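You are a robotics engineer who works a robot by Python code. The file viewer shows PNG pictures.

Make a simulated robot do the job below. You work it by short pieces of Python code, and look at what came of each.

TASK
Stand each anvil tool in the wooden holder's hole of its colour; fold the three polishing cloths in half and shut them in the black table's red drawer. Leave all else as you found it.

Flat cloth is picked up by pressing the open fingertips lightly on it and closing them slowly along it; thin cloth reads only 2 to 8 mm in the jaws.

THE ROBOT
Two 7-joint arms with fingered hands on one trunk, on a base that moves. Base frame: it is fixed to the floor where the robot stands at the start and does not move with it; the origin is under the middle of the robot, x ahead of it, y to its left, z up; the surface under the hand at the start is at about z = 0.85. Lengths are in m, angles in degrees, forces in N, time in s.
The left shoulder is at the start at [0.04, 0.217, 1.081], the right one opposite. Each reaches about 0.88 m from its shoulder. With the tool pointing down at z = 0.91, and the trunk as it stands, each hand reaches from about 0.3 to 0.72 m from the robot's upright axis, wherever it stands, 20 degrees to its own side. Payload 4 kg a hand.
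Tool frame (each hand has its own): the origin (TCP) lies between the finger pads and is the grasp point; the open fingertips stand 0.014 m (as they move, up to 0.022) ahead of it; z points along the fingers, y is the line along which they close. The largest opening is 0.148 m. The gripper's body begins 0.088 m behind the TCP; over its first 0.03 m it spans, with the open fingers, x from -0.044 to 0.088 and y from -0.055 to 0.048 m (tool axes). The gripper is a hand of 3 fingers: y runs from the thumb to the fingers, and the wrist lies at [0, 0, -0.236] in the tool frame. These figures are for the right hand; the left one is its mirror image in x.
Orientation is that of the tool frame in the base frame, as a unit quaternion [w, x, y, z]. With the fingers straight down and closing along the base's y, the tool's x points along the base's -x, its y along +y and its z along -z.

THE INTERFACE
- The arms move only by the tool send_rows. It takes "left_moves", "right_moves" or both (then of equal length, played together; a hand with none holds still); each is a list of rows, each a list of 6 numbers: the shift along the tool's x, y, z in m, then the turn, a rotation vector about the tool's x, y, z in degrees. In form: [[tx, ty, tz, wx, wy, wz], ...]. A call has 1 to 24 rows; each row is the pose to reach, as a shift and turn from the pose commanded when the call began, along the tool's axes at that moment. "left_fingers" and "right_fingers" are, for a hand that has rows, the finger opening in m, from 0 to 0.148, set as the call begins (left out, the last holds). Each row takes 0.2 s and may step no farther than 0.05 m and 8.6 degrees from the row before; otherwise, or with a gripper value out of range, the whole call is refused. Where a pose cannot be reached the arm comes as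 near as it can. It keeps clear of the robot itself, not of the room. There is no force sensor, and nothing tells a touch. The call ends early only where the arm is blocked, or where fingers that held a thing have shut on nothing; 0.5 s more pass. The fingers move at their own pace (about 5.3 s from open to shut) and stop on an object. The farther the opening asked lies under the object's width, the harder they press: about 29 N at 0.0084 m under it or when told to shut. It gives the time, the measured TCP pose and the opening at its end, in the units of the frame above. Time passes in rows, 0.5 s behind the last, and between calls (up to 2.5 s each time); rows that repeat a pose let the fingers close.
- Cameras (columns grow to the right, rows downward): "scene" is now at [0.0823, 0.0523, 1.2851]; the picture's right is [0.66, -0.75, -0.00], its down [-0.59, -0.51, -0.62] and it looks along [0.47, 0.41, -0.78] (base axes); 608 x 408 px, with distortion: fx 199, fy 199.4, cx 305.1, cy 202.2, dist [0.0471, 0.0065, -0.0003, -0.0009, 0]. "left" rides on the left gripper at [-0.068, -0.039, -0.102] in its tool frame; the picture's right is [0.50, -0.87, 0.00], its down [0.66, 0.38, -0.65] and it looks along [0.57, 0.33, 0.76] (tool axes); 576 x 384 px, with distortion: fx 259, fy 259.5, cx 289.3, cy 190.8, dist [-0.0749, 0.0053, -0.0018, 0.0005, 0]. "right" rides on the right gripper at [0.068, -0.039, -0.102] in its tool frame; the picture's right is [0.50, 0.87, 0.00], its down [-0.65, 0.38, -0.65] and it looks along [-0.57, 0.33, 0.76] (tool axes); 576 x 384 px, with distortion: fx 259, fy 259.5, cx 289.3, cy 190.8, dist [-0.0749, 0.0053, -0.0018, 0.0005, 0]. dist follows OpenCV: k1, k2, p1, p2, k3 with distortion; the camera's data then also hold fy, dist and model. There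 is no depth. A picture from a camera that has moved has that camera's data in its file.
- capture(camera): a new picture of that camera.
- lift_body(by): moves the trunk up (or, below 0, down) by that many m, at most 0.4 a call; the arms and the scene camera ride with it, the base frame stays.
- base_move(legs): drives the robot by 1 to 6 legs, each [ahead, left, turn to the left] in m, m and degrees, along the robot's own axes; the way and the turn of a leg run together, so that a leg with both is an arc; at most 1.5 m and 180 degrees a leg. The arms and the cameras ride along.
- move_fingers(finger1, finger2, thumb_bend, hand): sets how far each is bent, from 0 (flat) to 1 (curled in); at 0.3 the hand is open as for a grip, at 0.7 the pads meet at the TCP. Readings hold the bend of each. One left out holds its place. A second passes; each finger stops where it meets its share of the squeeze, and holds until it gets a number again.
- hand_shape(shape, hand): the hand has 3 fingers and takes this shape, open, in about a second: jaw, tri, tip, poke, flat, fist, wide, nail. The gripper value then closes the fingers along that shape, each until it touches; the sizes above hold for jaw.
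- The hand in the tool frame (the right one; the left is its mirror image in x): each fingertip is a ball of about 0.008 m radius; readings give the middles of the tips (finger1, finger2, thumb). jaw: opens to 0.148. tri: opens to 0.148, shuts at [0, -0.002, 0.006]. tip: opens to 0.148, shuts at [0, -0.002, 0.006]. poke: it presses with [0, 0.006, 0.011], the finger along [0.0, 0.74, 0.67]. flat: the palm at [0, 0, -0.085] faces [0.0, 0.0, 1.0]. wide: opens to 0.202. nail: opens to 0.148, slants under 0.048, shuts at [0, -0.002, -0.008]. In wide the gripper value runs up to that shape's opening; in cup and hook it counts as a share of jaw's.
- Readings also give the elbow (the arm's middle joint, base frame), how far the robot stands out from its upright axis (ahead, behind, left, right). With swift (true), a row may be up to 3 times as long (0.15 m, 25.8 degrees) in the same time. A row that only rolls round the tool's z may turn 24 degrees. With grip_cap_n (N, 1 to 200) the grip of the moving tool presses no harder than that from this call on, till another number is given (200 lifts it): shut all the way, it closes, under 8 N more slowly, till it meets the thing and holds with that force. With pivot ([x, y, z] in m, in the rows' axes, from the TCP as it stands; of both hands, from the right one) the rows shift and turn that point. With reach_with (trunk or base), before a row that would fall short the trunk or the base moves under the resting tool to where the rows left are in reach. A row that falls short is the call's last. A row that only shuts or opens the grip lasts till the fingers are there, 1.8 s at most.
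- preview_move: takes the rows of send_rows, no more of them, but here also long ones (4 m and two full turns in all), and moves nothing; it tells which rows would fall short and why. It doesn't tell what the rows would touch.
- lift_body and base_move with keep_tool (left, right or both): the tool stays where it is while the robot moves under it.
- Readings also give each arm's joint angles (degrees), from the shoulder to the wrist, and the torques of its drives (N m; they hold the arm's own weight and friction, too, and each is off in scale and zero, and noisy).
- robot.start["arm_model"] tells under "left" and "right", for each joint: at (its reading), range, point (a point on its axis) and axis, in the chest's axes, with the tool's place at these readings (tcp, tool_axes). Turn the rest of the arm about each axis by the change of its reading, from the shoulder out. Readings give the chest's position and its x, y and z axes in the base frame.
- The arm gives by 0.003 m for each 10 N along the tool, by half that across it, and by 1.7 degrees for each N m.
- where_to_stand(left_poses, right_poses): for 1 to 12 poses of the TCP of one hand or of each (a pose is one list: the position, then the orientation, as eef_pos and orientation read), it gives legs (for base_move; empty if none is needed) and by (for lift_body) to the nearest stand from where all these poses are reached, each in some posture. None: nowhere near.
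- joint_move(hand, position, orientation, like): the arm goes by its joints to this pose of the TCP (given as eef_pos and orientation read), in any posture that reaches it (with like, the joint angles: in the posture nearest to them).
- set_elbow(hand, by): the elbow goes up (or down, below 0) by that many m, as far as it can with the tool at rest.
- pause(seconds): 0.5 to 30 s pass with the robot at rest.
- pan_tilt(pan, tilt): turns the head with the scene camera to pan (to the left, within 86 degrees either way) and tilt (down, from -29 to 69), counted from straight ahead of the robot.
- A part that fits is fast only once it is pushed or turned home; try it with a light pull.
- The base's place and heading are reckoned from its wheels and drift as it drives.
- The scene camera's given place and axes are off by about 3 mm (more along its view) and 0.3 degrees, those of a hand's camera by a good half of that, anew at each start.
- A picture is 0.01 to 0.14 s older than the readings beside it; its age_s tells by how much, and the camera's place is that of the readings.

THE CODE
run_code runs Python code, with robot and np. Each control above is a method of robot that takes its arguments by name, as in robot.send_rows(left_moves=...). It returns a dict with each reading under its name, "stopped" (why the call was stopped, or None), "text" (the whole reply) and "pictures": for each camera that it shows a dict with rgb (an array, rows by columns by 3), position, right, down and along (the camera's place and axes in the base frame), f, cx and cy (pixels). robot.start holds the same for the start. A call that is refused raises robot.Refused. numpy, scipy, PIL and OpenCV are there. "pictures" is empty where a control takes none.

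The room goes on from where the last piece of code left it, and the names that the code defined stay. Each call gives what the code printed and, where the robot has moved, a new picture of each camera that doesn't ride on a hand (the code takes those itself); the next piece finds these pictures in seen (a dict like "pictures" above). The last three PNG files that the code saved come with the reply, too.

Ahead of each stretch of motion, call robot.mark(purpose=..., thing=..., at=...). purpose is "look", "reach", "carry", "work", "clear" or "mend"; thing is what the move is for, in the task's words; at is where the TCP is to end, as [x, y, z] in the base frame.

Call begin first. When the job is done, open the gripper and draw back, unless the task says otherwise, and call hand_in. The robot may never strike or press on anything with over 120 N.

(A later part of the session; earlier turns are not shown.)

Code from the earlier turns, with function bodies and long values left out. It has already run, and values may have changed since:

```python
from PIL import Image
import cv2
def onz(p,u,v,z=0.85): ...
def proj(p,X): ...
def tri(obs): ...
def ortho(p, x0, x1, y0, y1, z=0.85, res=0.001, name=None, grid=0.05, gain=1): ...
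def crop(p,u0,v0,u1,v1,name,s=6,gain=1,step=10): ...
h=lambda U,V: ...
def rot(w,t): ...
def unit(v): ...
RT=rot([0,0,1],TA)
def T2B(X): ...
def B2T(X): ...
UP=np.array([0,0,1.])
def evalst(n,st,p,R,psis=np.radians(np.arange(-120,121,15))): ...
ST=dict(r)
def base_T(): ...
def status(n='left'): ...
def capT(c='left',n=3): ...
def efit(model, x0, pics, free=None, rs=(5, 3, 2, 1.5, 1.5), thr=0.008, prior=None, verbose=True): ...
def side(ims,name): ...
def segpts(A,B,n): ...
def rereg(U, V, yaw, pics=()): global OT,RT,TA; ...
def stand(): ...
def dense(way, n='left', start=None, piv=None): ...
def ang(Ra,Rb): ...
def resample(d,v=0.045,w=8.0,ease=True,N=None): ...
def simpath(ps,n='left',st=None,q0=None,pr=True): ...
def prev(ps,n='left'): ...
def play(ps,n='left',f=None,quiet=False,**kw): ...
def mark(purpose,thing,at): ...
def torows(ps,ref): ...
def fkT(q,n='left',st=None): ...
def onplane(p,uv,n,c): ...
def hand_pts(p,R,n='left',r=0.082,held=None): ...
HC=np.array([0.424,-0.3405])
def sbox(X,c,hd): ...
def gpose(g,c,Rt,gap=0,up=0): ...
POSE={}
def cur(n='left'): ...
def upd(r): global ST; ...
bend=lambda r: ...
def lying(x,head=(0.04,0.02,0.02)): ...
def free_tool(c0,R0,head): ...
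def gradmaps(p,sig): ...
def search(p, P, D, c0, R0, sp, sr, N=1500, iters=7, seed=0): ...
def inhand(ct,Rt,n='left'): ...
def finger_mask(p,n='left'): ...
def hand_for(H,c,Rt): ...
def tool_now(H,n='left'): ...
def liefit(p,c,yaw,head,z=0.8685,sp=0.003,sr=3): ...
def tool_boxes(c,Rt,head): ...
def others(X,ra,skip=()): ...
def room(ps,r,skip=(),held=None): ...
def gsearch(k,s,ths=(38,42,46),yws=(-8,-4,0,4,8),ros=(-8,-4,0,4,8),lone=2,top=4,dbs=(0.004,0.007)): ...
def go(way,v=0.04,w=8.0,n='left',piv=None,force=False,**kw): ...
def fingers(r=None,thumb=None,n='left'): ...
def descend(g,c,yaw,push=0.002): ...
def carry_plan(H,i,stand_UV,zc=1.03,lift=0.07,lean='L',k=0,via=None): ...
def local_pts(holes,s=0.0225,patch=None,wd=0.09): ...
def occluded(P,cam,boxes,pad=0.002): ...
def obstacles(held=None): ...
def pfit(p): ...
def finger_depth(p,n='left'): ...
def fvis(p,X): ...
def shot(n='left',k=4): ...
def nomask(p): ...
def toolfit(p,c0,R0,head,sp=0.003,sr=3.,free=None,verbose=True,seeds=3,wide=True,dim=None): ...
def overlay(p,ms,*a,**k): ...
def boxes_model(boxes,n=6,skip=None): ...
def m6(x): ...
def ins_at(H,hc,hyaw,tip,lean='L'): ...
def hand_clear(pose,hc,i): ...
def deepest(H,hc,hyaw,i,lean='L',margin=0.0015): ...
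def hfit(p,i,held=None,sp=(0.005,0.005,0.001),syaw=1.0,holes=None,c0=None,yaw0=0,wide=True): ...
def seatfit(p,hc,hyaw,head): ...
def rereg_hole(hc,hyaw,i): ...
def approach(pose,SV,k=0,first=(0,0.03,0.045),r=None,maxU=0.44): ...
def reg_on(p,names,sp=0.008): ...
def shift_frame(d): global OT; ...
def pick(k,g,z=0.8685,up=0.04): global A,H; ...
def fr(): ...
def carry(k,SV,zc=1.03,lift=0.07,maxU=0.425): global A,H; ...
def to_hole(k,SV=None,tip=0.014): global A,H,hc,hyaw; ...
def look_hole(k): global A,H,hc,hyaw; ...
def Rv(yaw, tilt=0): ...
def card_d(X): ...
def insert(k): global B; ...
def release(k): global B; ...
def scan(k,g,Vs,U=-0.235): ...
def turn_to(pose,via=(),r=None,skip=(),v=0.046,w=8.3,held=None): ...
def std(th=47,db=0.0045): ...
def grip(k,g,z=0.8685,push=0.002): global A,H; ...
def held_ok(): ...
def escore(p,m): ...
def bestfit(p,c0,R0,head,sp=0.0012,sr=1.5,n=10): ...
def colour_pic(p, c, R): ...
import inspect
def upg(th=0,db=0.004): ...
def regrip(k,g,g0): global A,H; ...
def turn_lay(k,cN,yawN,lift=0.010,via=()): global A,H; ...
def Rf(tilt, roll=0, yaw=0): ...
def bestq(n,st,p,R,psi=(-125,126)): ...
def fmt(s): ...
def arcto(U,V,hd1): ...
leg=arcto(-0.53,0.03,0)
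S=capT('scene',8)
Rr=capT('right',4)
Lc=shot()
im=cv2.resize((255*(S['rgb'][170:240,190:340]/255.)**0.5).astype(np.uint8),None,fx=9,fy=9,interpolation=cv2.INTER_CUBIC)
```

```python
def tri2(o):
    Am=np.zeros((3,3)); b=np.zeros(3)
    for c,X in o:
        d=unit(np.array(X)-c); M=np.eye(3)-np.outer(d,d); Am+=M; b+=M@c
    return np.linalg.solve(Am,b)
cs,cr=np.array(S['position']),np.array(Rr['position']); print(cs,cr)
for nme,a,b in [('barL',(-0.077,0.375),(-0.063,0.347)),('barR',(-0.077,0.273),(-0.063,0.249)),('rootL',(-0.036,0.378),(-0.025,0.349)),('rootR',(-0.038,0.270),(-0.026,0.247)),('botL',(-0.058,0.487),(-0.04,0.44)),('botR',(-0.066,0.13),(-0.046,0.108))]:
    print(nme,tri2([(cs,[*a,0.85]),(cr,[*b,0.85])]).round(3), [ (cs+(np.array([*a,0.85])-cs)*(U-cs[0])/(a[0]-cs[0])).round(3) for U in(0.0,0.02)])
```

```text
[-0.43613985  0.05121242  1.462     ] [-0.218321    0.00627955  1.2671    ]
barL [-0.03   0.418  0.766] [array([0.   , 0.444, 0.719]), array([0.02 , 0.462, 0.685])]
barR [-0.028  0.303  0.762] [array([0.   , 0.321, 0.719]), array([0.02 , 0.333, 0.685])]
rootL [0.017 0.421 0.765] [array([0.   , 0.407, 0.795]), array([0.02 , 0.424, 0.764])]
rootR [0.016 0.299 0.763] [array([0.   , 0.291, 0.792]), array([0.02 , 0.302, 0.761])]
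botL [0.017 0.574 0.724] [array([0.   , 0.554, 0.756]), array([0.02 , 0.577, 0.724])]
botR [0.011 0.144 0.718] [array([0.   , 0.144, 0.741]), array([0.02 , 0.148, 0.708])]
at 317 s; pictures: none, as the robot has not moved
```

```python
def table_fit(pics,x0=(0,0,0),rs=(5,3,2,1.5),skipV=()):
    segs=[segpts(np.array([0,-0.66,0.85]),np.array([0,0.635,0.85]),70),segpts(np.array([0.01,0.642,0.85]),np.array([0.56,0.642,0.85]),25),segpts(np.array([0.572,0.63,0.85]),np.array([0.572,0.0,0.85]),25)]
    P=np.vstack([s[0] for s in segs]); D=np.vstack([s[1] for s in segs]); ok=np.ones(len(P),bool)
    for a,b in skipV: ok&=~((P[:,1]>a)&(P[:,1]<b))
    P,D=P[ok],D[ok]; c=np.r_[HC,0]
    def m(x): R=rot(UP,np.radians(x[2])); return (P-c)@R.T+c+[x[0],x[1],0],D@R.T,(lambda cam:np.ones(len(P),bool))
    x=efit(m,x0,pics,rs=rs,thr=0.004); return x,m(x)
def reg_table(x,pics=()):
    poses={n:(T2B(p),RT@Rr_) for n,(p,Rr_) in POSE.items()}
    rereg(HC[0]+x[0],HC[1]+x[1],x[2],pics)
    for n,(p,Rr_) in poses.items(): POSE[n]=(B2T(p),RT.T@Rr_)
x,m=table_fit([S],(-0.005,0,-0.9),skipV=[(0.08,0.19)]); overlay(S,[m],'a.png',box=(190,100,608,290),s=3)
reg_table(x,[S,Rr,Lc]); print(base_T())
HB=np.array([-0.033,0.360,0.764])
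for roll in(0,180,90,-90):
  for tilt in(30,):
    p,R=cur(); hov=(HB-Rf(tilt)[:,2]*0.09,Rf(tilt,roll))
    for kk in(-1,0,1):
        ps=resample(dense([(*hov,kk),(HB,hov[1]),(HB+[-0.26,0,0],hov[1])]))
        if len(ps)<40: print(roll,kk,len(ps),prev(ps)[:140]); 
```

```text
fit n=108 med=0.06 in=0.84 [-0.0089  0.0009 -0.9056]
(np.float64(-0.5312712711830971), np.float64(0.012832468714332022), np.float64(-0.4637373344643727))
0 0 22 every row is in reach
180 0 20 every row is in reach
90 0 16 every row is in reach
-90 -1 33 every row is in reach
-90 0 31 every row is in reach
at 317 s; pictures: scene, a.png
```

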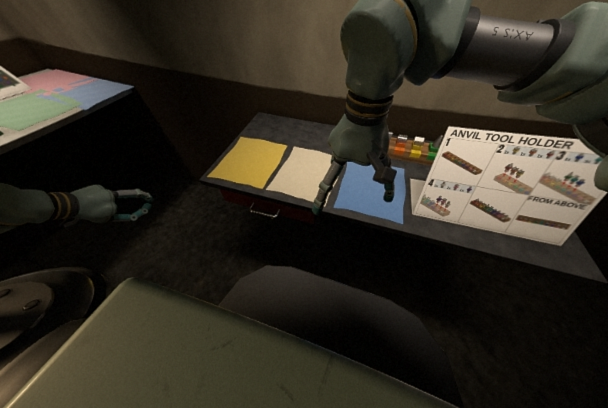

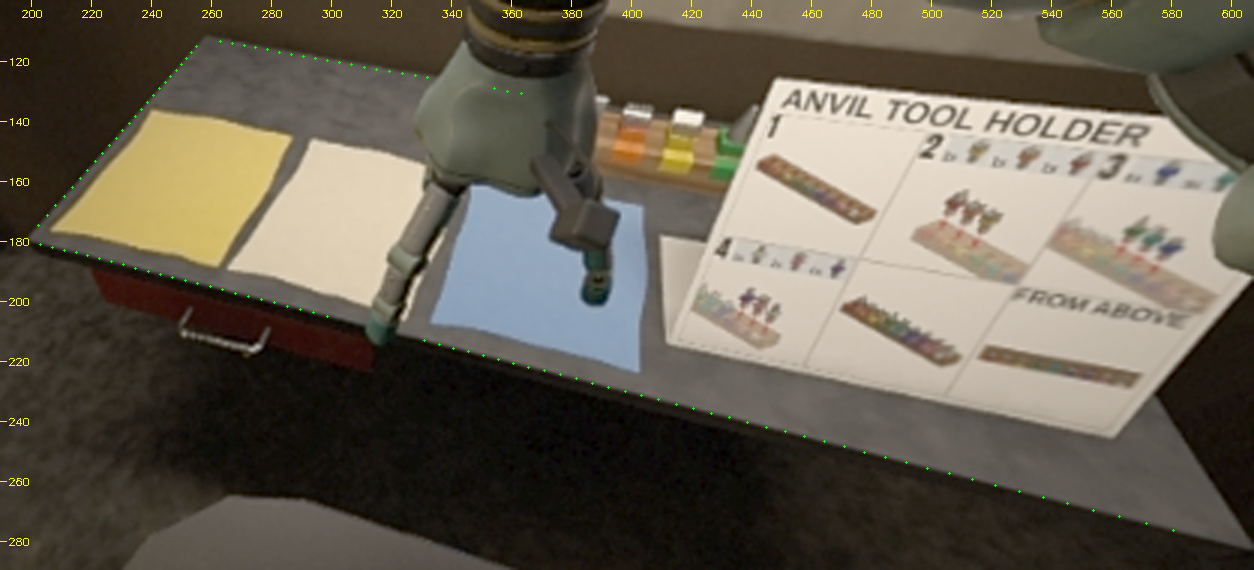

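```python
Rh=Rf(28,180); hov=(HB-Rh[:,2]*0.085,Rh)
ps=resample(dense([hov]),v=0.046,w=8.3); print(len(ps),prev(ps))
def tabclear(ps,r,n='left'):
    o=[]
    for p,R in ps:
        X,ra=hand_pts(p,R,n,r); o.append((sbox(X,np.array([0.286,-0.02,0.8375]),np.array([0.286,0.662,0.0125]))-ra).min())
    return round(min(o)*1000,1)
print(tabclear(ps,0.05),tabclear([(HB+Rh[:,2]*0.006,Rh)],0.04))
mark('reach','red drawer',HB)
r=play(ps,f=0.055)
A=shot(); S=capT('scene',4)
Image.fromarray((255*(A['rgb']/255.)**0.6).astype(np.uint8)).resize((1152,768)).save('a.png'); print(ST['left_shape'],proj(A,HB))
```

```text
12 every row is in reach
71.5 7.3
err mm [-0.7 -0.3 -0.2] deg 0.20
t 320.7 base [-0.531  0.013 -0.464] chest z 1.2576
left tcp [-0.1088  0.3597  0.8037] q [36.2, 65.8, -103.6, 115.1, -23.9, -73.4, -37.3] elbow [-0.385  0.547  1.112] wrist [-0.317  0.36   0.914] forearm-card 0.694 w 0.0547 [0.55, 0.55, 0.55] [[-0.0306, 0.017, 0.0067], [0.0312, 0.0185, 0.0056], [0.0004, -0.0361, 0.0058]]
jaw [[289.46134252 102.79636171]]
at 321 s; pictures: scene, a.png
```

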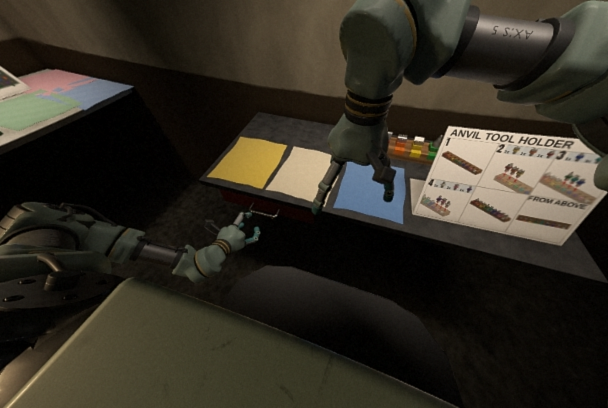

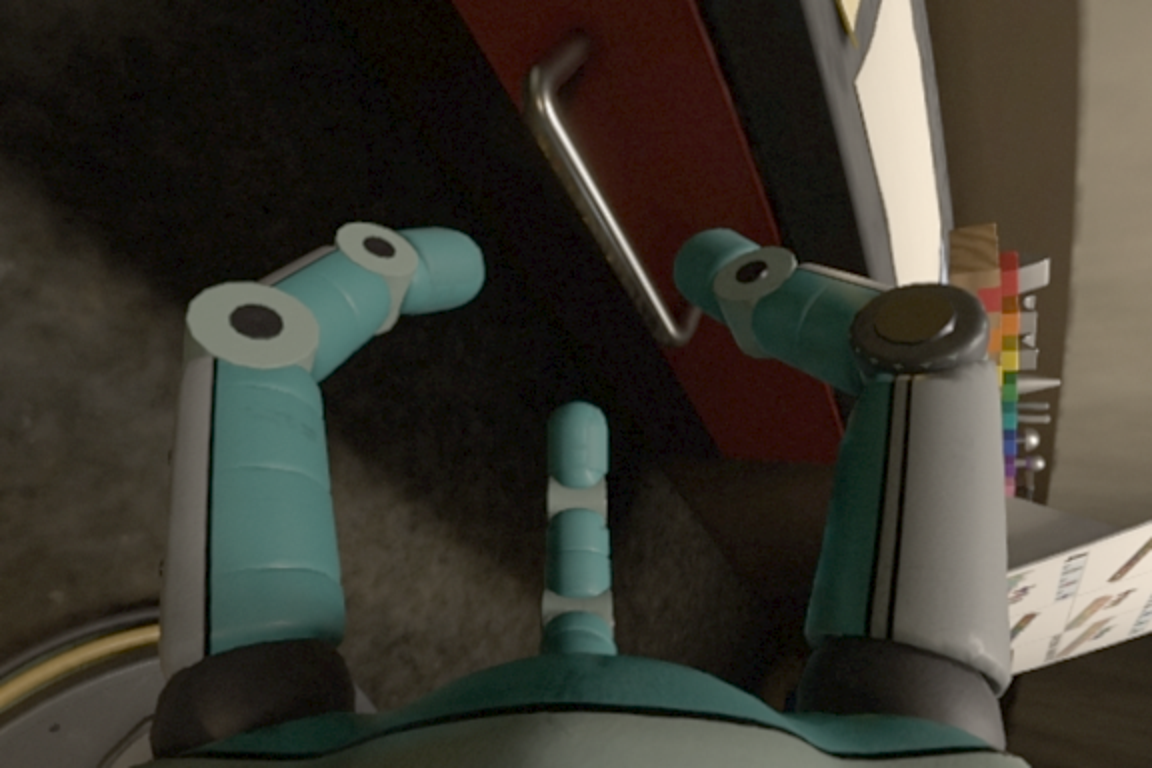

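```python
print(tri([(A,*h(538,92)),(S,250.1,210.0)]),tri([(A,*h(676,338)),(S,274.8,216.0)]),tri([(A,*h(582,42)),(S,253.1,201.9)]),tri([(A,*h(722,457)),(S,313.4,223.6)]))
for uv in [(693,0),(775,225),(453,0),(722,457)]: print(uv,[onplane(A,h(*uv),np.array([1.,0,0]),U).round(3) for U in(0.01,0.015,0.02)])
for uv in [(545,115),(600,215),(660,320)]: print(uv,[onplane(A,h(*uv),np.array([1.,0,0]),U).round(3) for U in(-0.033,-0.028)])
for uv in [(804,0),(870,280)]: print(uv,onplane(A,h(*uv),np.array([1.,0,0]),0).round(3))
```

```text
(array([-0.03388363,  0.40196634,  0.77489195]), [0.0008, 0.0008]) (array([-0.0327686 ,  0.29061286,  0.77514615]), [0.002, 0.002]) (array([0.0053073 , 0.40543618, 0.77642279]), [0.004, 0.004]) (array([0.00726636, 0.13507644, 0.72967487]), [0.0016, 0.0016])
(693, 0) [array([0.01 , 0.397, 0.814]), array([0.015, 0.397, 0.812]), array([0.02 , 0.396, 0.81 ])]
(775, 225) [array([0.01 , 0.308, 0.814]), array([0.015, 0.304, 0.812]), array([0.02 , 0.301, 0.81 ])]
(453, 0) [array([0.01 , 0.438, 0.728]), array([0.015, 0.438, 0.724]), array([0.02 , 0.439, 0.72 ])]
(722, 457) [array([0.01 , 0.128, 0.726]), array([0.015, 0.121, 0.721]), array([0.02 , 0.113, 0.717])]
(545, 115) [array([-0.033,  0.394,  0.771]), array([-0.028,  0.393,  0.767])]
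(600, 215) [array([-0.033,  0.354,  0.77 ]), array([-0.028,  0.352,  0.766])]
(660, 320) [array([-0.033,  0.3  ,  0.77 ]), array([-0.028,  0.296,  0.766])]
(804, 0) [0.    0.386 0.847]
(870, 280) [0.    0.28  0.846]
at 321 s; pictures: none, as the robot has not moved
```

```python
HB=np.array([-0.033,0.346,0.771]); Rh=Rf(20,180); tg=HB+Rh[:,2]*0.003
ps=resample(dense([(HB-Rh[:,2]*0.03,Rh),(tg,Rh)]),v=0.02,w=5); print(len(ps),prev(ps),tabclear(ps,0.032))
pull=resample(dense([(tg+[-0.26,0,0],Rh)],start=(tg,Rh)),v=0.03); print(prev(ps+pull))
r=play(ps,f=0.04)
A=shot(); im0=cv2.resize((255*(A['rgb']/255.)**0.6).astype(np.uint8),None,fx=1.3,fy=1.3)
if not r['stopped']:
    r=upd(robot.send_rows(left_moves=[[0]*6],left_fingers=0.0)); status()
    A=shot(); side([im0,cv2.resize((255*(A['rgb']/255.)**0.6).astype(np.uint8),None,fx=1.3,fy=1.3)],'a.png')
```

```text
6 every row is in reach 14.9
every row is in reach
err mm [-0.3  0.4  0.1] deg 0.26
t 322.4 base [-0.531  0.013 -0.464] chest z 1.2581
left tcp [-0.0305  0.3464  0.7701] q [37.5, 54.0, -102.0, 95.5, -30.8, -70.5, -29.4] elbow [-0.343  0.504  1.066] wrist [-0.252  0.347  0.852] forearm-card 0.644 w 0.0407 [0.59, 0.59, 0.59] [[-0.024, 0.0136, 0.0062], [0.024, 0.0136, 0.0064], [0.0007, -0.0277, 0.0058]]
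t 324.9 base [-0.531  0.013 -0.464] chest z 1.2581
left tcp [-0.0288  0.3471  0.7673] q [37.5, 53.8, -102.0, 95.0, -30.9, -70.4, -29.2] elbow [-0.343  0.503  1.065] wrist [-0.25   0.348  0.849] forearm-card 0.643 w 0.0032 [0.71, 0.71, 0.69] [[-0.0052, 0.0046, 0.0047], [0.0035, 0.0044, 0.0052], [0.0008, -0.0067, 0.0029]]
at 325 s; pictures: scene, a.png
```

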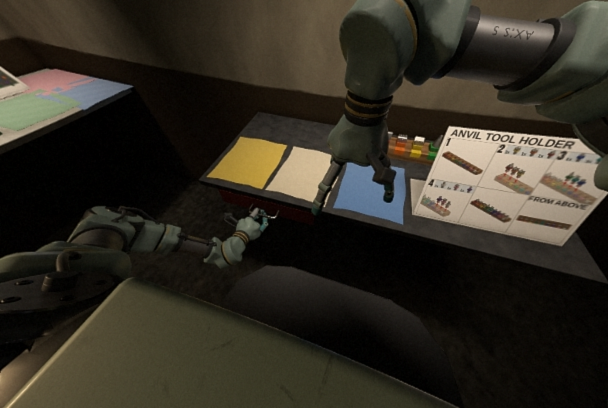

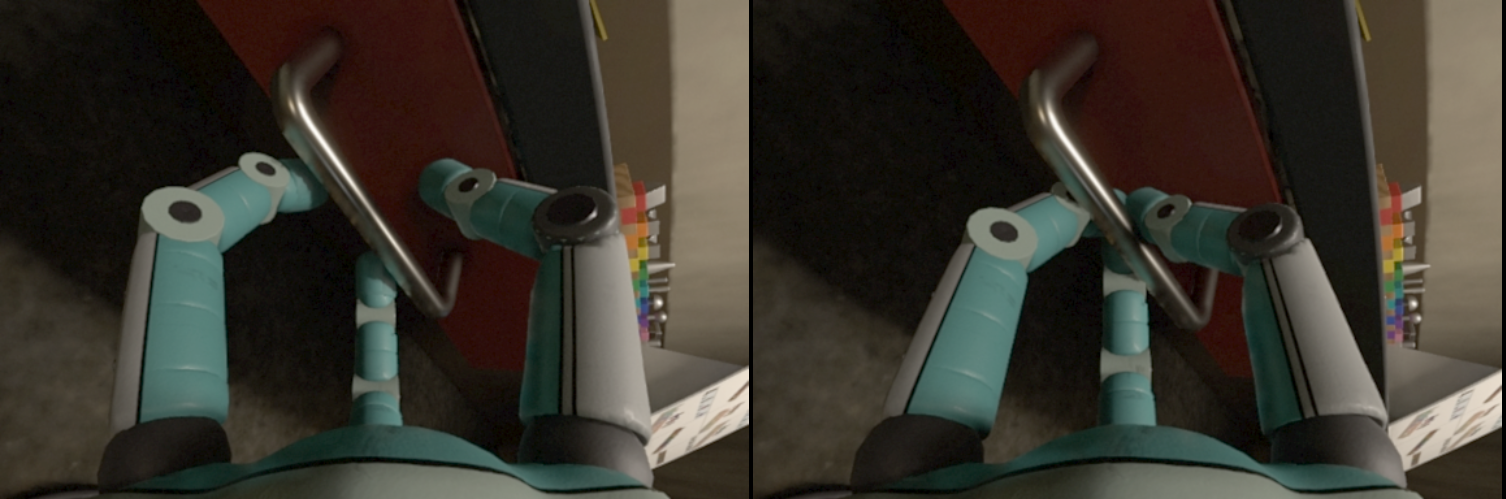

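```python
mark('work','red drawer',tg+[-0.22,0,0])
p0,R0=cur(); tq0=np.array(ST['left_joint torques'])
r=play([(p0+[-d,0,0],R0) for d in(0.004,0.012,0.024)]); print(np.array(ST['left_joint torques'])-tq0)
A=shot(); im0=cv2.resize((255*(A['rgb']/255.)**0.6).astype(np.uint8),None,fx=1.3,fy=1.3)
p1,R1=cur(); moved=p0[0]-p1[0]; print('moved',moved)
if moved>0.019 and not r['stopped'] and ST['left_gripper_width']<0.008:
    ps=resample(dense([(p1+[-0.196,0,0],R1)]),v=0.022); r=play(ps); print(np.array(ST['left_joint torques'])-tq0)
A=shot(); side([im0,cv2.resize((255*(A['rgb']/255.)**0.6).astype(np.uint8),None,fx=1.3,fy=1.3)],'a.png')
S=capT('scene',6); crop(S,150,130,370,300,'b.png',s=6,gain=1.8)
```

```text
err mm [-0.3 -0.1  0.3] deg 0.13
t 326.0 base [-0.531  0.013 -0.464] chest z 1.2581
left tcp [-0.0524  0.3469  0.7673] q [34.8, 55.1, -101.5, 97.8, -31.6, -73.2, -28.8] elbow [-0.355  0.508  1.064] wrist [-0.273  0.347  0.849] forearm-card 0.655 w 0.0032 [0.71, 0.71, 0.69] [[-0.0052, 0.0046, 0.0047], [0.0035, 0.0044, 0.0052], [0.0008, -0.0067, 0.0029]]
[-0.99  0.55 -0.59  1.12 -0.21  0.    0.  ]
moved 0.023554845706350386
err mm [-0.6 -0.7  0.1] deg 0.21
t 328.4 base [-0.531  0.013 -0.464] chest z 1.2573
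left tcp [-0.2483  0.3463  0.7671] q [12.2, 60.6, -104.2, 109.8, -39.9, -99.2, -18.1] elbow [-0.448  0.53   1.057] wrist [-0.47   0.346  0.848] forearm-card 0.781 w 0.0032 [0.71, 0.71, 0.69] [[-0.0055, 0.0038, 0.0056], [0.0037, 0.0035, 0.0057], [0.0008, -0.0067, 0.0029]]
[-8.07  3.05 -4.65  1.88  0.18  0.16  0.01]
at 328 s; pictures: scene, a.png, b.png
```

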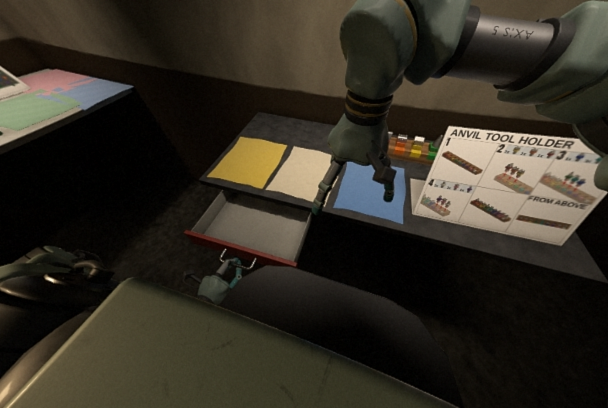

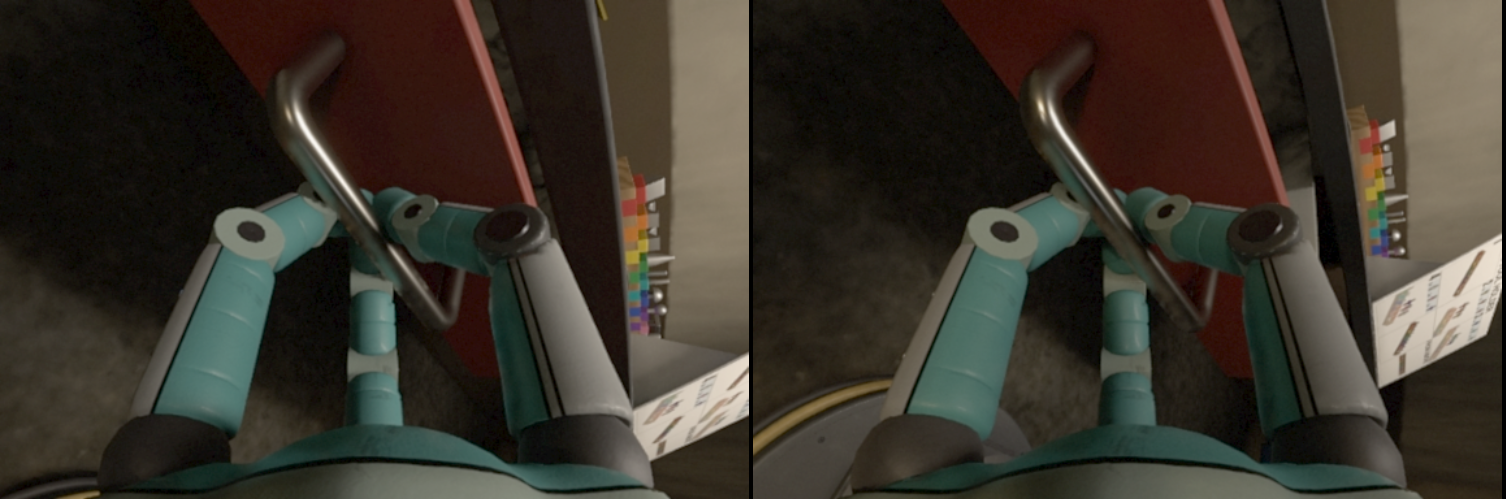

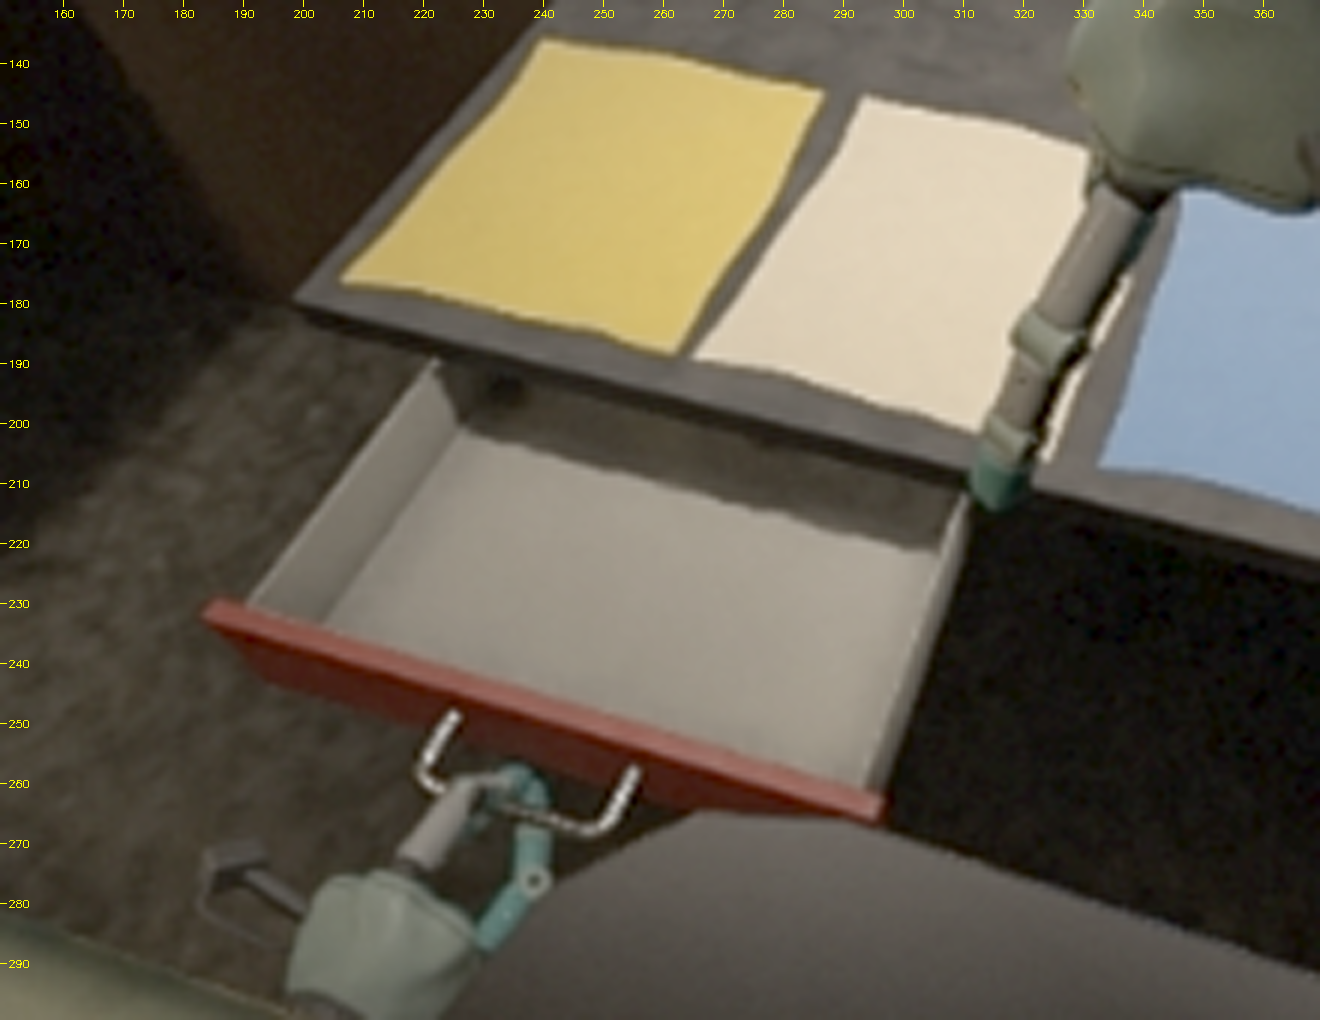

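```python
Rr=capT('right',8); Image.fromarray((255*(Rr['rgb']/255.)**0.5).astype(np.uint8)).resize((1440,960),Image.BICUBIC).save('a.png')
ortho(S,-0.3,0.2,0.05,0.65,z=0.738,res=0.0006,name='b.png',grid=0.05,gain=2.2)
for nme,uv,z in [('wallL top front',(190.5,229.5),0.805),('wallL top back',(222,189.5),0.805),('wallR top front',(295,261),0.805),('wallR top back',(310,212),0.805),('panel top L',(183.5,232),0.815),('panel top Lin',(186,229),0.815),('panel top R',(296,266),0.815),('panel top Rin',(297,262),0.815),('floor L front',(204,233),0.738),('floor L back',(226,201),0.738)]:
    print(nme,onz(S,*uv,z).round(3))
```

```text
wallL top front [-0.196  0.554  0.805]
wallL top back [0.012 0.552 0.805]
wallR top front [-0.197  0.145  0.805]
wallR top back [0.012 0.153 0.805]
panel top L [-0.215  0.563  0.815]
panel top Lin [-0.202  0.563  0.815]
panel top R [-0.215  0.134  0.815]
panel top Rin [-0.202  0.136  0.815]
floor L front [-0.17   0.546  0.738]
floor L back [0.001 0.55  0.738]
at 328 s; pictures: a.png, b.png
```

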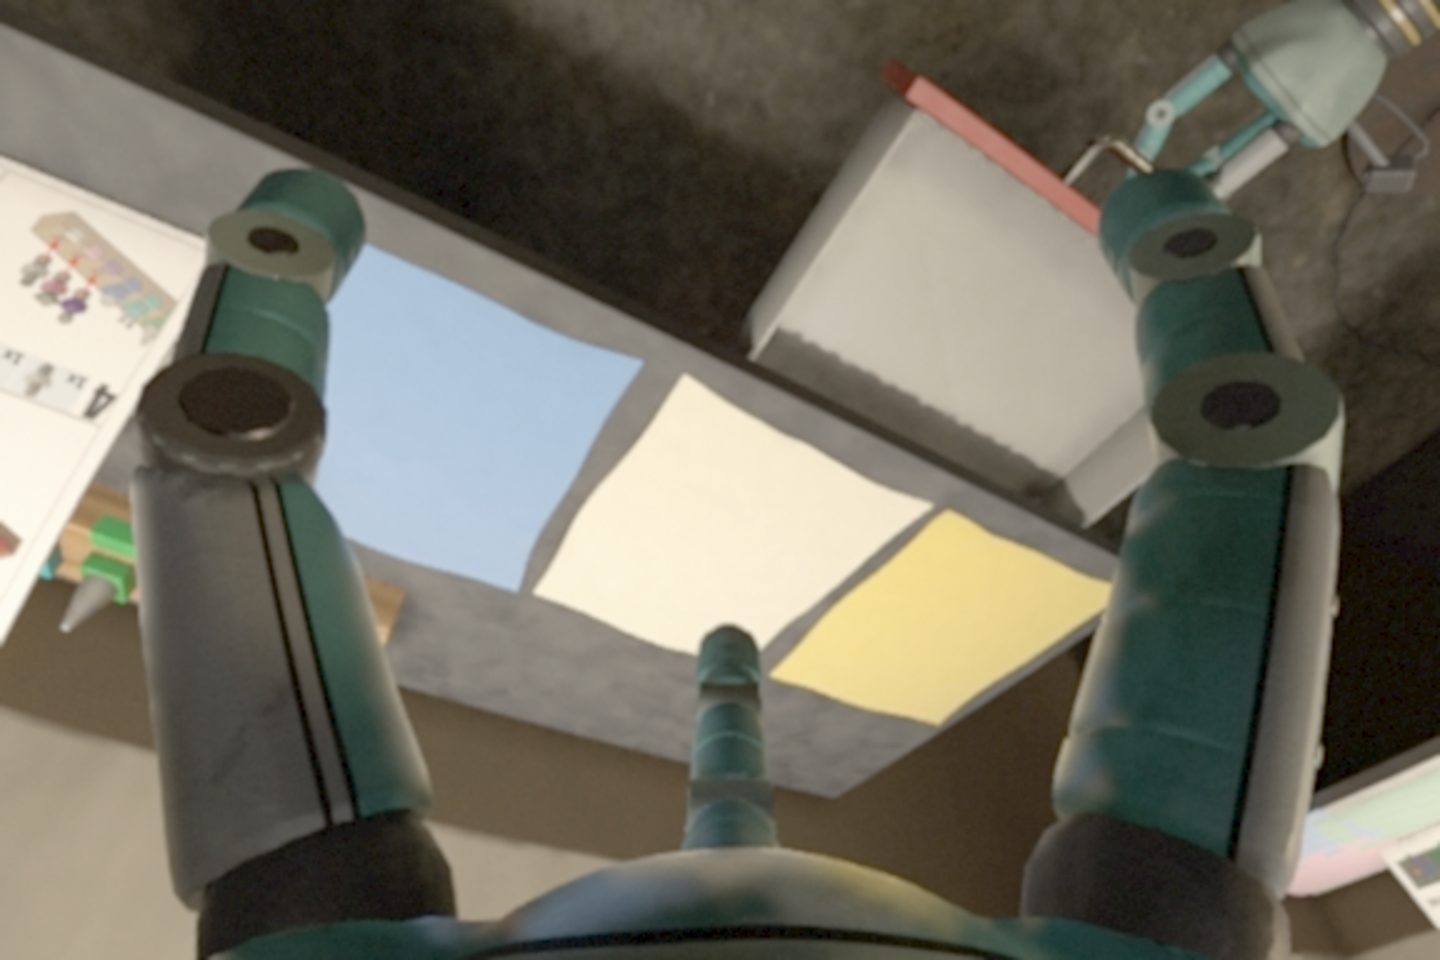

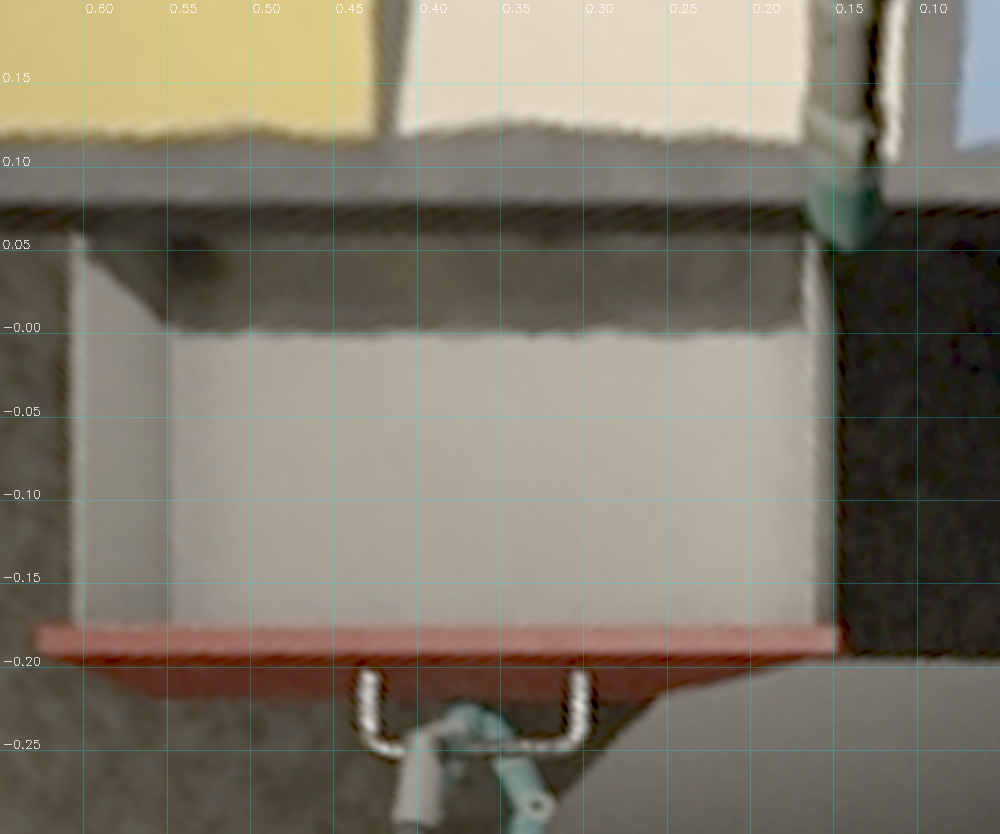

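```python
p1,R1=cur(); tq0=np.array(ST['left_joint torques'])
mark('work','red drawer',p1+[-0.03,0,0])
r=play([(p1+[-d,0,0],R1) for d in(0.008,0.02,0.03)]); print(np.array(ST['left_joint torques'])-tq0)
p1,R1=cur(); DOPEN=-0.0288-p1[0]; print('open',DOPEN)
A=shot(); Image.fromarray((255*(A['rgb']/255.)**0.6).astype(np.uint8)).save('a.png')
def cloth_corners(pics,guess,z=0.852):
    return None
S=capT('scene',6); Rr=capT('right',6)
side([ortho(S,-0.02,0.36,-0.24,0.12,z=0.852,res=0.0006,grid=0.02,gain=1.3),ortho(Rr,-0.02,0.36,-0.24,0.12,z=0.852,res=0.0006,grid=0.02,gain=1.3)],'b.png')
```

```text
err mm [-0.2  0.   0.3] deg 0.13
t 329.4 base [-0.531  0.013 -0.464] chest z 1.2574
left tcp [-0.2778  0.3463  0.7672] q [7.9, 60.6, -104.0, 109.7, -41.4, -102.7, -16.1] elbow [-0.462  0.531  1.054] wrist [-0.499  0.346  0.848] forearm-card 0.802 w 0.0032 [0.71, 0.71, 0.69] [[-0.0055, 0.0038, 0.0056], [0.0038, 0.0046, 0.0045], [0.0008, -0.0067, 0.0029]]
[-2.13 -0.7  -0.1  -0.54 -0.34 -0.23  0.  ]
open 0.24895186155200288
at 329 s; pictures: scene, a.png, b.png
```

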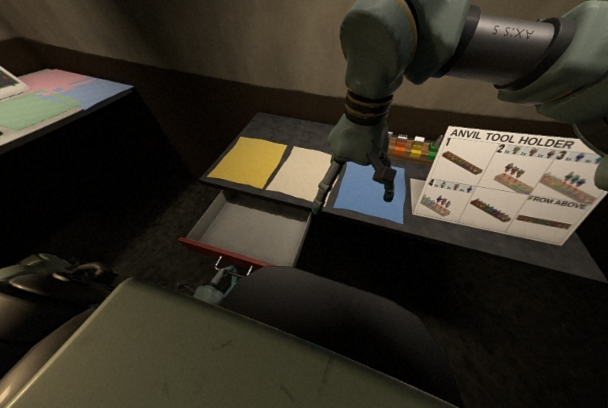

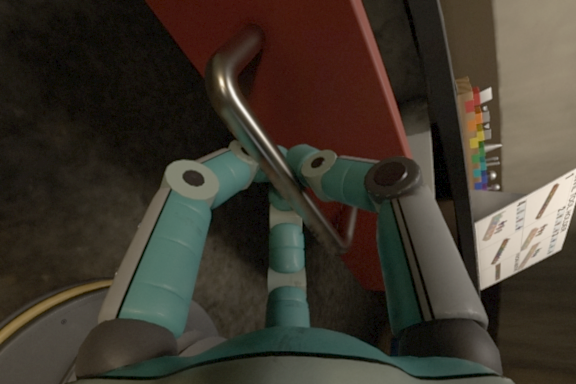

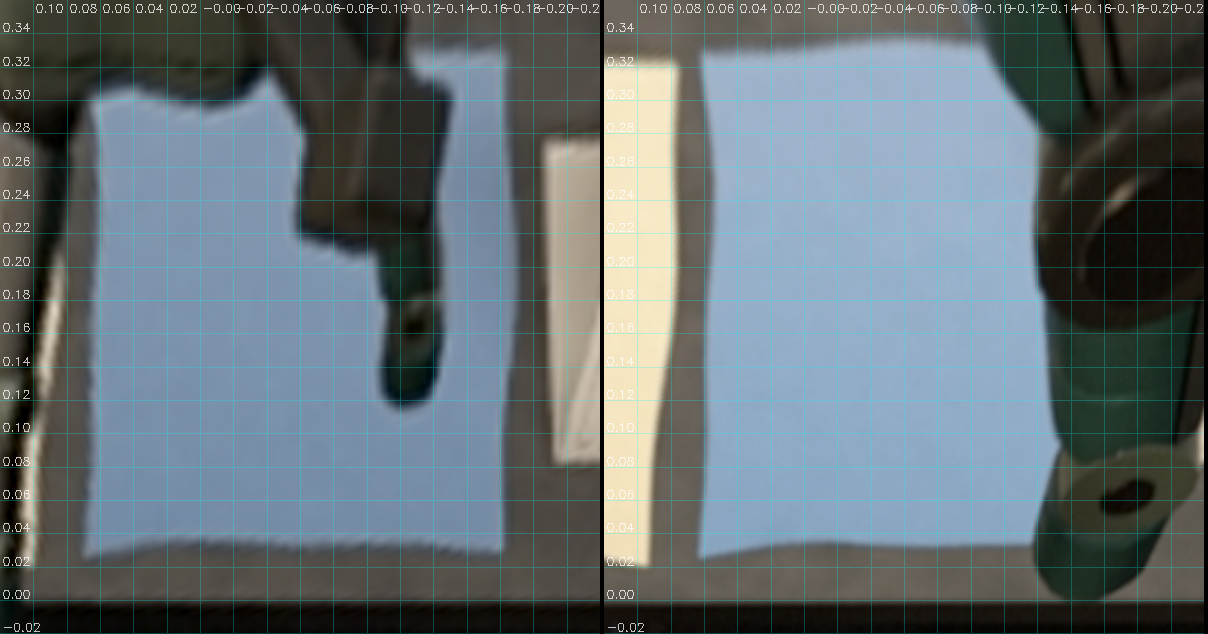

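```python
FLOOR=0.738; DV=0.347
def drawer_boxes():
    ui=0.022-DOPEN
    return [(np.array([ui-0.007,DV,0.771]),np.array([0.007,0.215,0.044])),(np.array([ui+0.15,DV+0.204,0.768]),np.array([0.15,0.004,0.038])),(np.array([ui+0.15,DV-0.204,0.768]),np.array([0.15,0.004,0.038])),(np.array([ui+0.15,DV,FLOOR-0.004]),np.array([0.15,0.2,0.004])),(np.array([0.286,-0.02,0.8375]),np.array([0.286,0.662,0.0125]))]
def clr(ps,r,n='left'):
    o=[]
    for p,R in ps:
        X,ra=hand_pts(p,R,n,r); o.append([(sbox(X,c_,d_)-ra).min() for c_,d_ in drawer_boxes()]+[min(card_d(x)-q for x,q in zip(X,ra))])
    return dict(zip(['panel','wallL','wallR','floor','table','card'],(np.min(o,0)*1000).round().astype(int).tolist()))
RD=Rv(0)
hovL=(np.array([0.042,0.046,0.915]),RD); hovR=(np.array([0.043,-0.160,0.915]),RD)
p1,R1=cur(); Rm=Rf(45,180)
way=[(p1-R1[:,2]*0.028,R1),(p1+[-0.03,0,0.07],Rf(28,180)),(np.array([-0.24,0.32,0.96]),Rm)]
ps=resample(dense(way),v=0.04); print(len(ps),prev(ps),clr(ps[1:],0.028)); o=simpath(ps)
qa=o[1][-1]['q']
for s in evalst('left',stand(),*hovL,np.radians([-20,-35,-50])):
    F=[fkT(qa+(s['q']-qa)*t) for t in np.linspace(0,1,25)]; print(s['q'].round(),round(s['mg']),clr([f[:2] for f in F],0.03),np.array([f[0] for f in F])[::6].round(2).tolist())
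full=resample(dense(way+[(hovL[0]+[-0.05,0.03,0.05],RD),hovL]),v=0.045); print(len(full),prev(full)); o=simpath(full); print([s['q'].round().astype(int).tolist() for s in o[1][::3]])
pR=resample(dense([hovR],'right'),v=0.045); print(len(pR),prev(pR,'right'),clr(pR,0.05,'right')); simpath(pR,'right');
```

```text
7 left hand would fall short: row 5, 6, 7 (row 5: joint 4 at its end (1 is at the shoulder); short by 0.037 m and 4.0 degrees; the last pose is in reach with the trunk moved by -0.4 m; with reach_with the robot looks for a place from which the rows are in reach) {'panel': 42, 'wallL': 180, 'wallR': 172, 'floor': 87, 'table': 242, 'card': 595}
no path at 4 of 7 [  10.   77. -101.  143.  -30.  -94.  -39.]
Traceback (most recent call last):
  File "code144", line 15, in <module>
    qa=o[1][-1]['q']
       ~^^^
TypeError: 'NoneType' object is not subscriptable
at 329 s; pictures: scene
```

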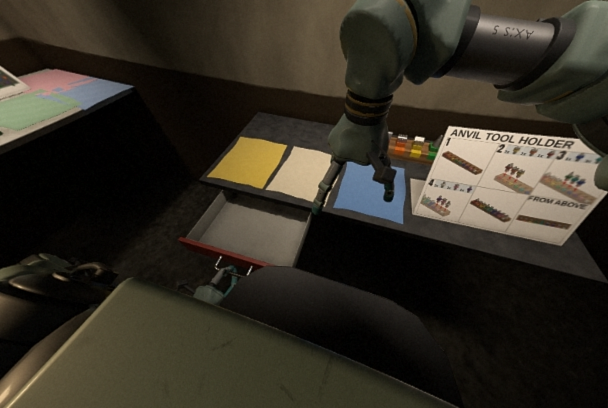

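```python
way=[(p1-R1[:,2]*0.028,R1),(np.array([-0.30,0.346,0.85]),Rf(22,180)),(np.array([-0.21,0.34,0.90]),Rf(35,180)),(np.array([-0.08,0.28,0.94]),Rf(55,180))]
ps=resample(dense(way),v=0.04); print(len(ps),prev(ps),clr(ps[1:],0.028)); o=simpath(ps)
qa=o[1][-1]['q']
for s in evalst('left',stand(),*hovL,np.radians([-20,-35,-50])):
    F=[fkT(qa+(s['q']-qa)*t) for t in np.linspace(0,1,25)]; print(s['q'].round(),round(s['mg']),clr([f[:2] for f in F],0.03),np.array([f[0] for f in F])[::6].round(2).tolist())
full=resample(dense(way+[hovL]),v=0.045); print(len(full),prev(full)); o=simpath(full); print([s['q'].round().astype(int).tolist() for s in o[1][::3]])
pR=resample(dense([hovR],'right'),v=0.045); print(len(pR),prev(pR,'right'),clr(pR,0.05,'right')); simpath(pR,'right');
for cz in(1.258,):
  for U,z in((0.04,0.864),(-0.17,1.12),(-0.19,1.03),(-0.04,0.88),(-0.16,0.76)):
    print(U,z,[(int(s['psi']),s['q'].round().astype(int).tolist()) for s in evalst('left',(-0.545,0.347,0,cz),np.array([U,0.347+0.105,z]),RD,np.radians([-25,-50]))])
```

```text
10 left hand would fall short: row 6, 7, 8, 9, 10 (row 6: joint 4 at its end (1 is at the shoulder); short by 0.028 m and 4.0 degrees; another posture of the arm reaches the last pose; with reach_with the robot looks for a place from which the rows are in reach) {'panel': 39, 'wallL': 172, 'wallR': 151, 'floor': 84, 'table': 107, 'card': 480}
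no path at 5 of 10 [ 17.  78. -96. 142. -24. -88. -43.]
Traceback (most recent call last):
  File "code145", line 3, in <module>
    qa=o[1][-1]['q']
       ~^^^
TypeError: 'NoneType' object is not subscriptable
at 329 s; pictures: scene
```

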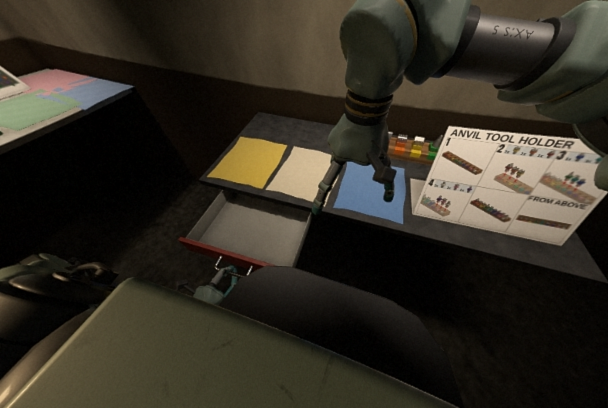

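```python
way=[(p1-R1[:,2]*0.028,R1),(np.array([-0.295,0.35,0.865]),Rf(8,180)),(np.array([-0.20,0.35,0.895]),Rf(12,180)),(np.array([-0.06,0.30,0.93]),Rf(35,180))]
ps=resample(dense(way),v=0.04); print(len(ps),prev(ps),clr(ps[1:],0.028)); o=simpath(ps)
if o:
  qa=o[1][-1]['q']
  for s in evalst('left',stand(),*hovL,np.radians([-20,-35,-50])):
    F=[fkT(qa+(s['q']-qa)*t) for t in np.linspace(0,1,25)]; print(s['q'].round(),round(s['mg']),clr([f[:2] for f in F],0.03),np.array([f[0] for f in F])[::6].round(2).tolist())
  full=resample(dense(way+[hovL]),v=0.045); print(len(full),prev(full)); o=simpath(full); print([s['q'].round().astype(int).tolist() for s in o[1][::3]])
pR=resample(dense([hovR],'right'),v=0.045); print(len(pR),prev(pR,'right'),clr(pR,0.05,'right')); simpath(pR,'right');
for cz in(1.258,):
  for U,z in((0.04,0.864),(-0.17,1.12),(-0.19,1.03),(-0.04,0.88),(-0.16,0.76)):
    print(U,z,[(int(s['psi']),s['q'].round().astype(int).tolist()) for s in evalst('left',(-0.545,0.347,0,cz),np.array([U,0.347+0.105,z]),RD,np.radians([-25,-50]))])
```

```text
11 every row is in reach {'panel': 40, 'wallL': 156, 'wallR': 151, 'floor': 80, 'table': 83, 'card': 487}
cost 38 mg 7 cl 0.105 end [  75.   63. -121.  135.   16.  -84.  -49.] psi -65
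[ 103.   -2. -144.   68.  148.  -58. -117.] 3 {'panel': 124, 'wallL': 208, 'wallR': 27, 'floor': 57, 'table': -21, 'card': 219} [[-0.06, 0.3, 0.93], [-0.05, 0.29, 0.84], [-0.04, 0.26, 0.82], [-0.01, 0.18, 0.85], [0.04, 0.05, 0.92]]
[ 103.   -2. -144.   68.  -63.   58.   32.] 3 {'panel': 154, 'wallL': 224, 'wallR': 65, 'floor': 133, 'table': 3, 'card': 206} [[-0.06, 0.3, 0.93], [0.0, 0.15, 0.92], [0.01, 0.04, 0.9], [0.0, 0.01, 0.88], [0.04, 0.05, 0.92]]
[  98.    3. -131.   68.  135.  -67. -108.] 16 {'panel': 142, 'wallL': 210, 'wallR': 33, 'floor': 72, 'table': -19, 'card': 219} [[-0.06, 0.3, 0.93], [-0.03, 0.29, 0.85], [-0.0, 0.26, 0.84], [0.02, 0.18, 0.86], [0.04, 0.05, 0.92]]
[  98.    3. -131.   68.  -82.   67.   35.] 16 {'panel': 154, 'wallL': 224, 'wallR': 88, 'floor': 156, 'table': 14, 'card': 197} [[-0.06, 0.3, 0.93], [0.01, 0.14, 0.94], [0.01, 0.02, 0.92], [-0.0, 0.0, 0.89], [0.04, 0.05, 0.92]]
17 left hand would fall short: row 15, 16, 17 (row 15: the arm would meet the other arm; short by 0.031 m and 6.0 degrees; another posture of the arm reaches the last pose; with reach_with the robot looks for a place from which the rows are in reach)
cost 65 mg 7 cl 0.106 end [  78.   11.  -89.   68.  111. -102.  -91.] psi -95
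[[8, 61, -104, 110, -41, -103, -16], [10, 65, -112, 119, -43, -121, -10], [36, 70, -118, 131, -32, -102, -26], [62, 66, -108, 136, 13, -84, -55], [74, 46, -99, 124, 62, -91, -64], [75, 24, -88, 92, 96, -99, -79]]
13 every row is in reach {'panel': 313, 'wallL': 588, 'wallR': 253, 'floor': 302, 'table': 51, 'card': 38}
cost 16 mg 31 cl 0.123 end [  79.   27.  -91.   76. -128.   98.   19.] psi 90
0.04 0.864 [(-50, [92, 9, -133, 63, 132, -64, -118]), (-50, [92, 9, -133, 63, -82, 64, 27])]
-0.17 1.12 [(-50, [134, 24, -127, 123, 139, -69, -84]), (-50, [134, 24, -127, 123, -79, 69, 58])]
-0.19 1.03 [(-50, [123, 21, -130, 130, 117, -60, -71]), (-50, [123, 21, -130, 130, -95, 60, 77])]
-0.04 0.88 [(-50, [99, 15, -134, 89, 117, -57, -98]), (-50, [99, 15, -134, 89, -93, 57, 51])]
-0.16 0.76 [(-50, [85, 14, -140, 103, 81, -49, -66]), (-50, [85, 14, -140, 103, -125, 49, 88])]
at 329 s; pictures: scene
```

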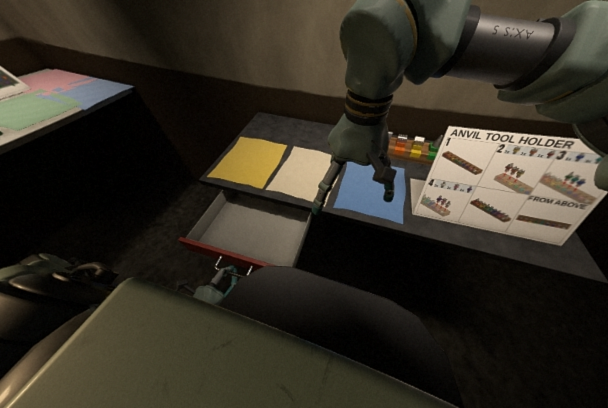

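```python
def prev2(pl,pr):
    k=int(np.ceil(len(pl)/24)); return robot.preview_move(left_moves=torows(pl[::-1][::k][::-1],cur('left')),right_moves=torows(pr[::-1][::k][::-1],cur('right')))['text'].split('\nleft fingertips')[0].split('\nright fingertips')[0]
CMD={}
def play2(pl,pr,fl=None,fr_=None,quiet=False,**kw):
    assert len(pl)==len(pr)
    ref={n:CMD.get(n) or cur(n) for n in('left','right')}; k=int(np.ceil(len(pl)/24)); m=int(np.ceil(len(pl)/k))
    for i in range(0,len(pl),m):
        a=dict(left_moves=torows(pl[i:i+m],ref['left']),right_moves=torows(pr[i:i+m],ref['right']))
        if i==0 and fl is not None: a['left_fingers']=fl
        if i==0 and fr_ is not None: a['right_fingers']=fr_
        r=upd(robot.send_rows(**a,**kw)); ref={'left':pl[i:i+m][-1],'right':pr[i:i+m][-1]}
        if r['stopped']: CMD.clear(); break
        CMD.update(ref)
    if not quiet:
        for n,ps in(('left',pl),('right',pr)):
            p,R=cur(n); print(n,'tcp',p.round(4),'err',((p-ps[-1][0])*1000).round(1),'%.2f'%ang(R,ps[-1][1]),'q',np.round(ST[n+'_joint angles']).astype(int).tolist(),'w',ST[n+'_gripper_width'],ST[n+'_fingertips'])
        print('t',ST['t'],'chest',ST['chest position'][2])
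    return r
def both(wl,wr,v=0.045,w=8.2,ease=True):
    dl,dr=dense(wl,'left',start=CMD.get('left')),dense(wr,'right',start=CMD.get('right')); N=max(len(resample(dl,v,w,ease)),len(resample(dr,v,w,ease)))
    return resample(dl,v,w,ease,N=N),resample(dr,v,w,ease,N=N)
pl=[way[0]]+resample(dense(way[1:]+[hovL],start=way[0]),v=0.042,w=8.0,ease=True); pr=resample(dense([hovR],'right'),N=len(pl))
pv=prev2(pl,pr); print(len(pl),pv,clr(pl[1:],0.028),clr(pr,0.06,'right'))
if pv.startswith('every'):
    mark('clear','red drawer',way[1][0])
    upd(robot.send_rows(left_moves=[[0]*6],left_fingers=0.036))
    mark('reach','blue polishing cloth',hovL[0]-[0,0,0.05])
    r=play2(pl,pr,fr_=0.045)
```

```text
18 every row is in reach {'panel': 39, 'wallL': 156, 'wallR': 97, 'floor': 77, 'table': 51, 'card': 219} {'panel': 310, 'wallL': 582, 'wallR': 245, 'floor': 295, 'table': 51, 'card': 35}
left tcp [0.042  0.0459 0.9146] err [ 0.  -0.1 -0.4] 0.41 q [76, 12, -85, 70, 109, -106, -87] w 0.036 [[-0.0235, 0.013, 0.0056], [0.0233, 0.0135, 0.0062], [0.0001, -0.0256, 0.0062]]
right tcp [ 0.0424 -0.1609  0.9167] err [-0.6 -0.9  1.7] 0.23 q [88, 27, -106, 79, -114, 86, 26] w 0.0457 [[0.0261, 0.0147, 0.0064], [-0.0259, 0.0152, 0.0061], [-0.0003, -0.0312, 0.0059]]
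t 335.4 chest 1.2582
at 335 s; pictures: scene
```

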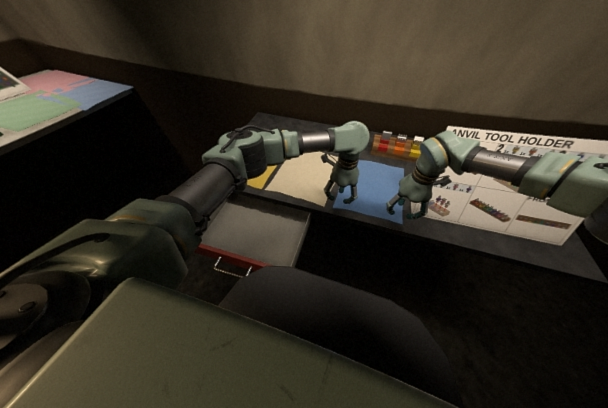

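```python
def shots(k=4): return shot('left',k),shot('right',k)
def big(p,g=0.8,s=1.3): return cv2.resize((255*(p['rgb']/255.)**g).astype(np.uint8),None,fx=s,fy=s,interpolation=cv2.INTER_CUBIC)
L,Rr=shots(6); side([big(L),big(Rr)],'a.png')
side([ortho(L,-0.01,0.15,-0.06,0.11,z=0.852,res=0.00025,grid=0.01),ortho(Rr,-0.01,0.15,-0.22,-0.05,z=0.852,res=0.00025,grid=0.01)],'b.png')
```

```text
at 335 s; pictures: a.png, b.png
```

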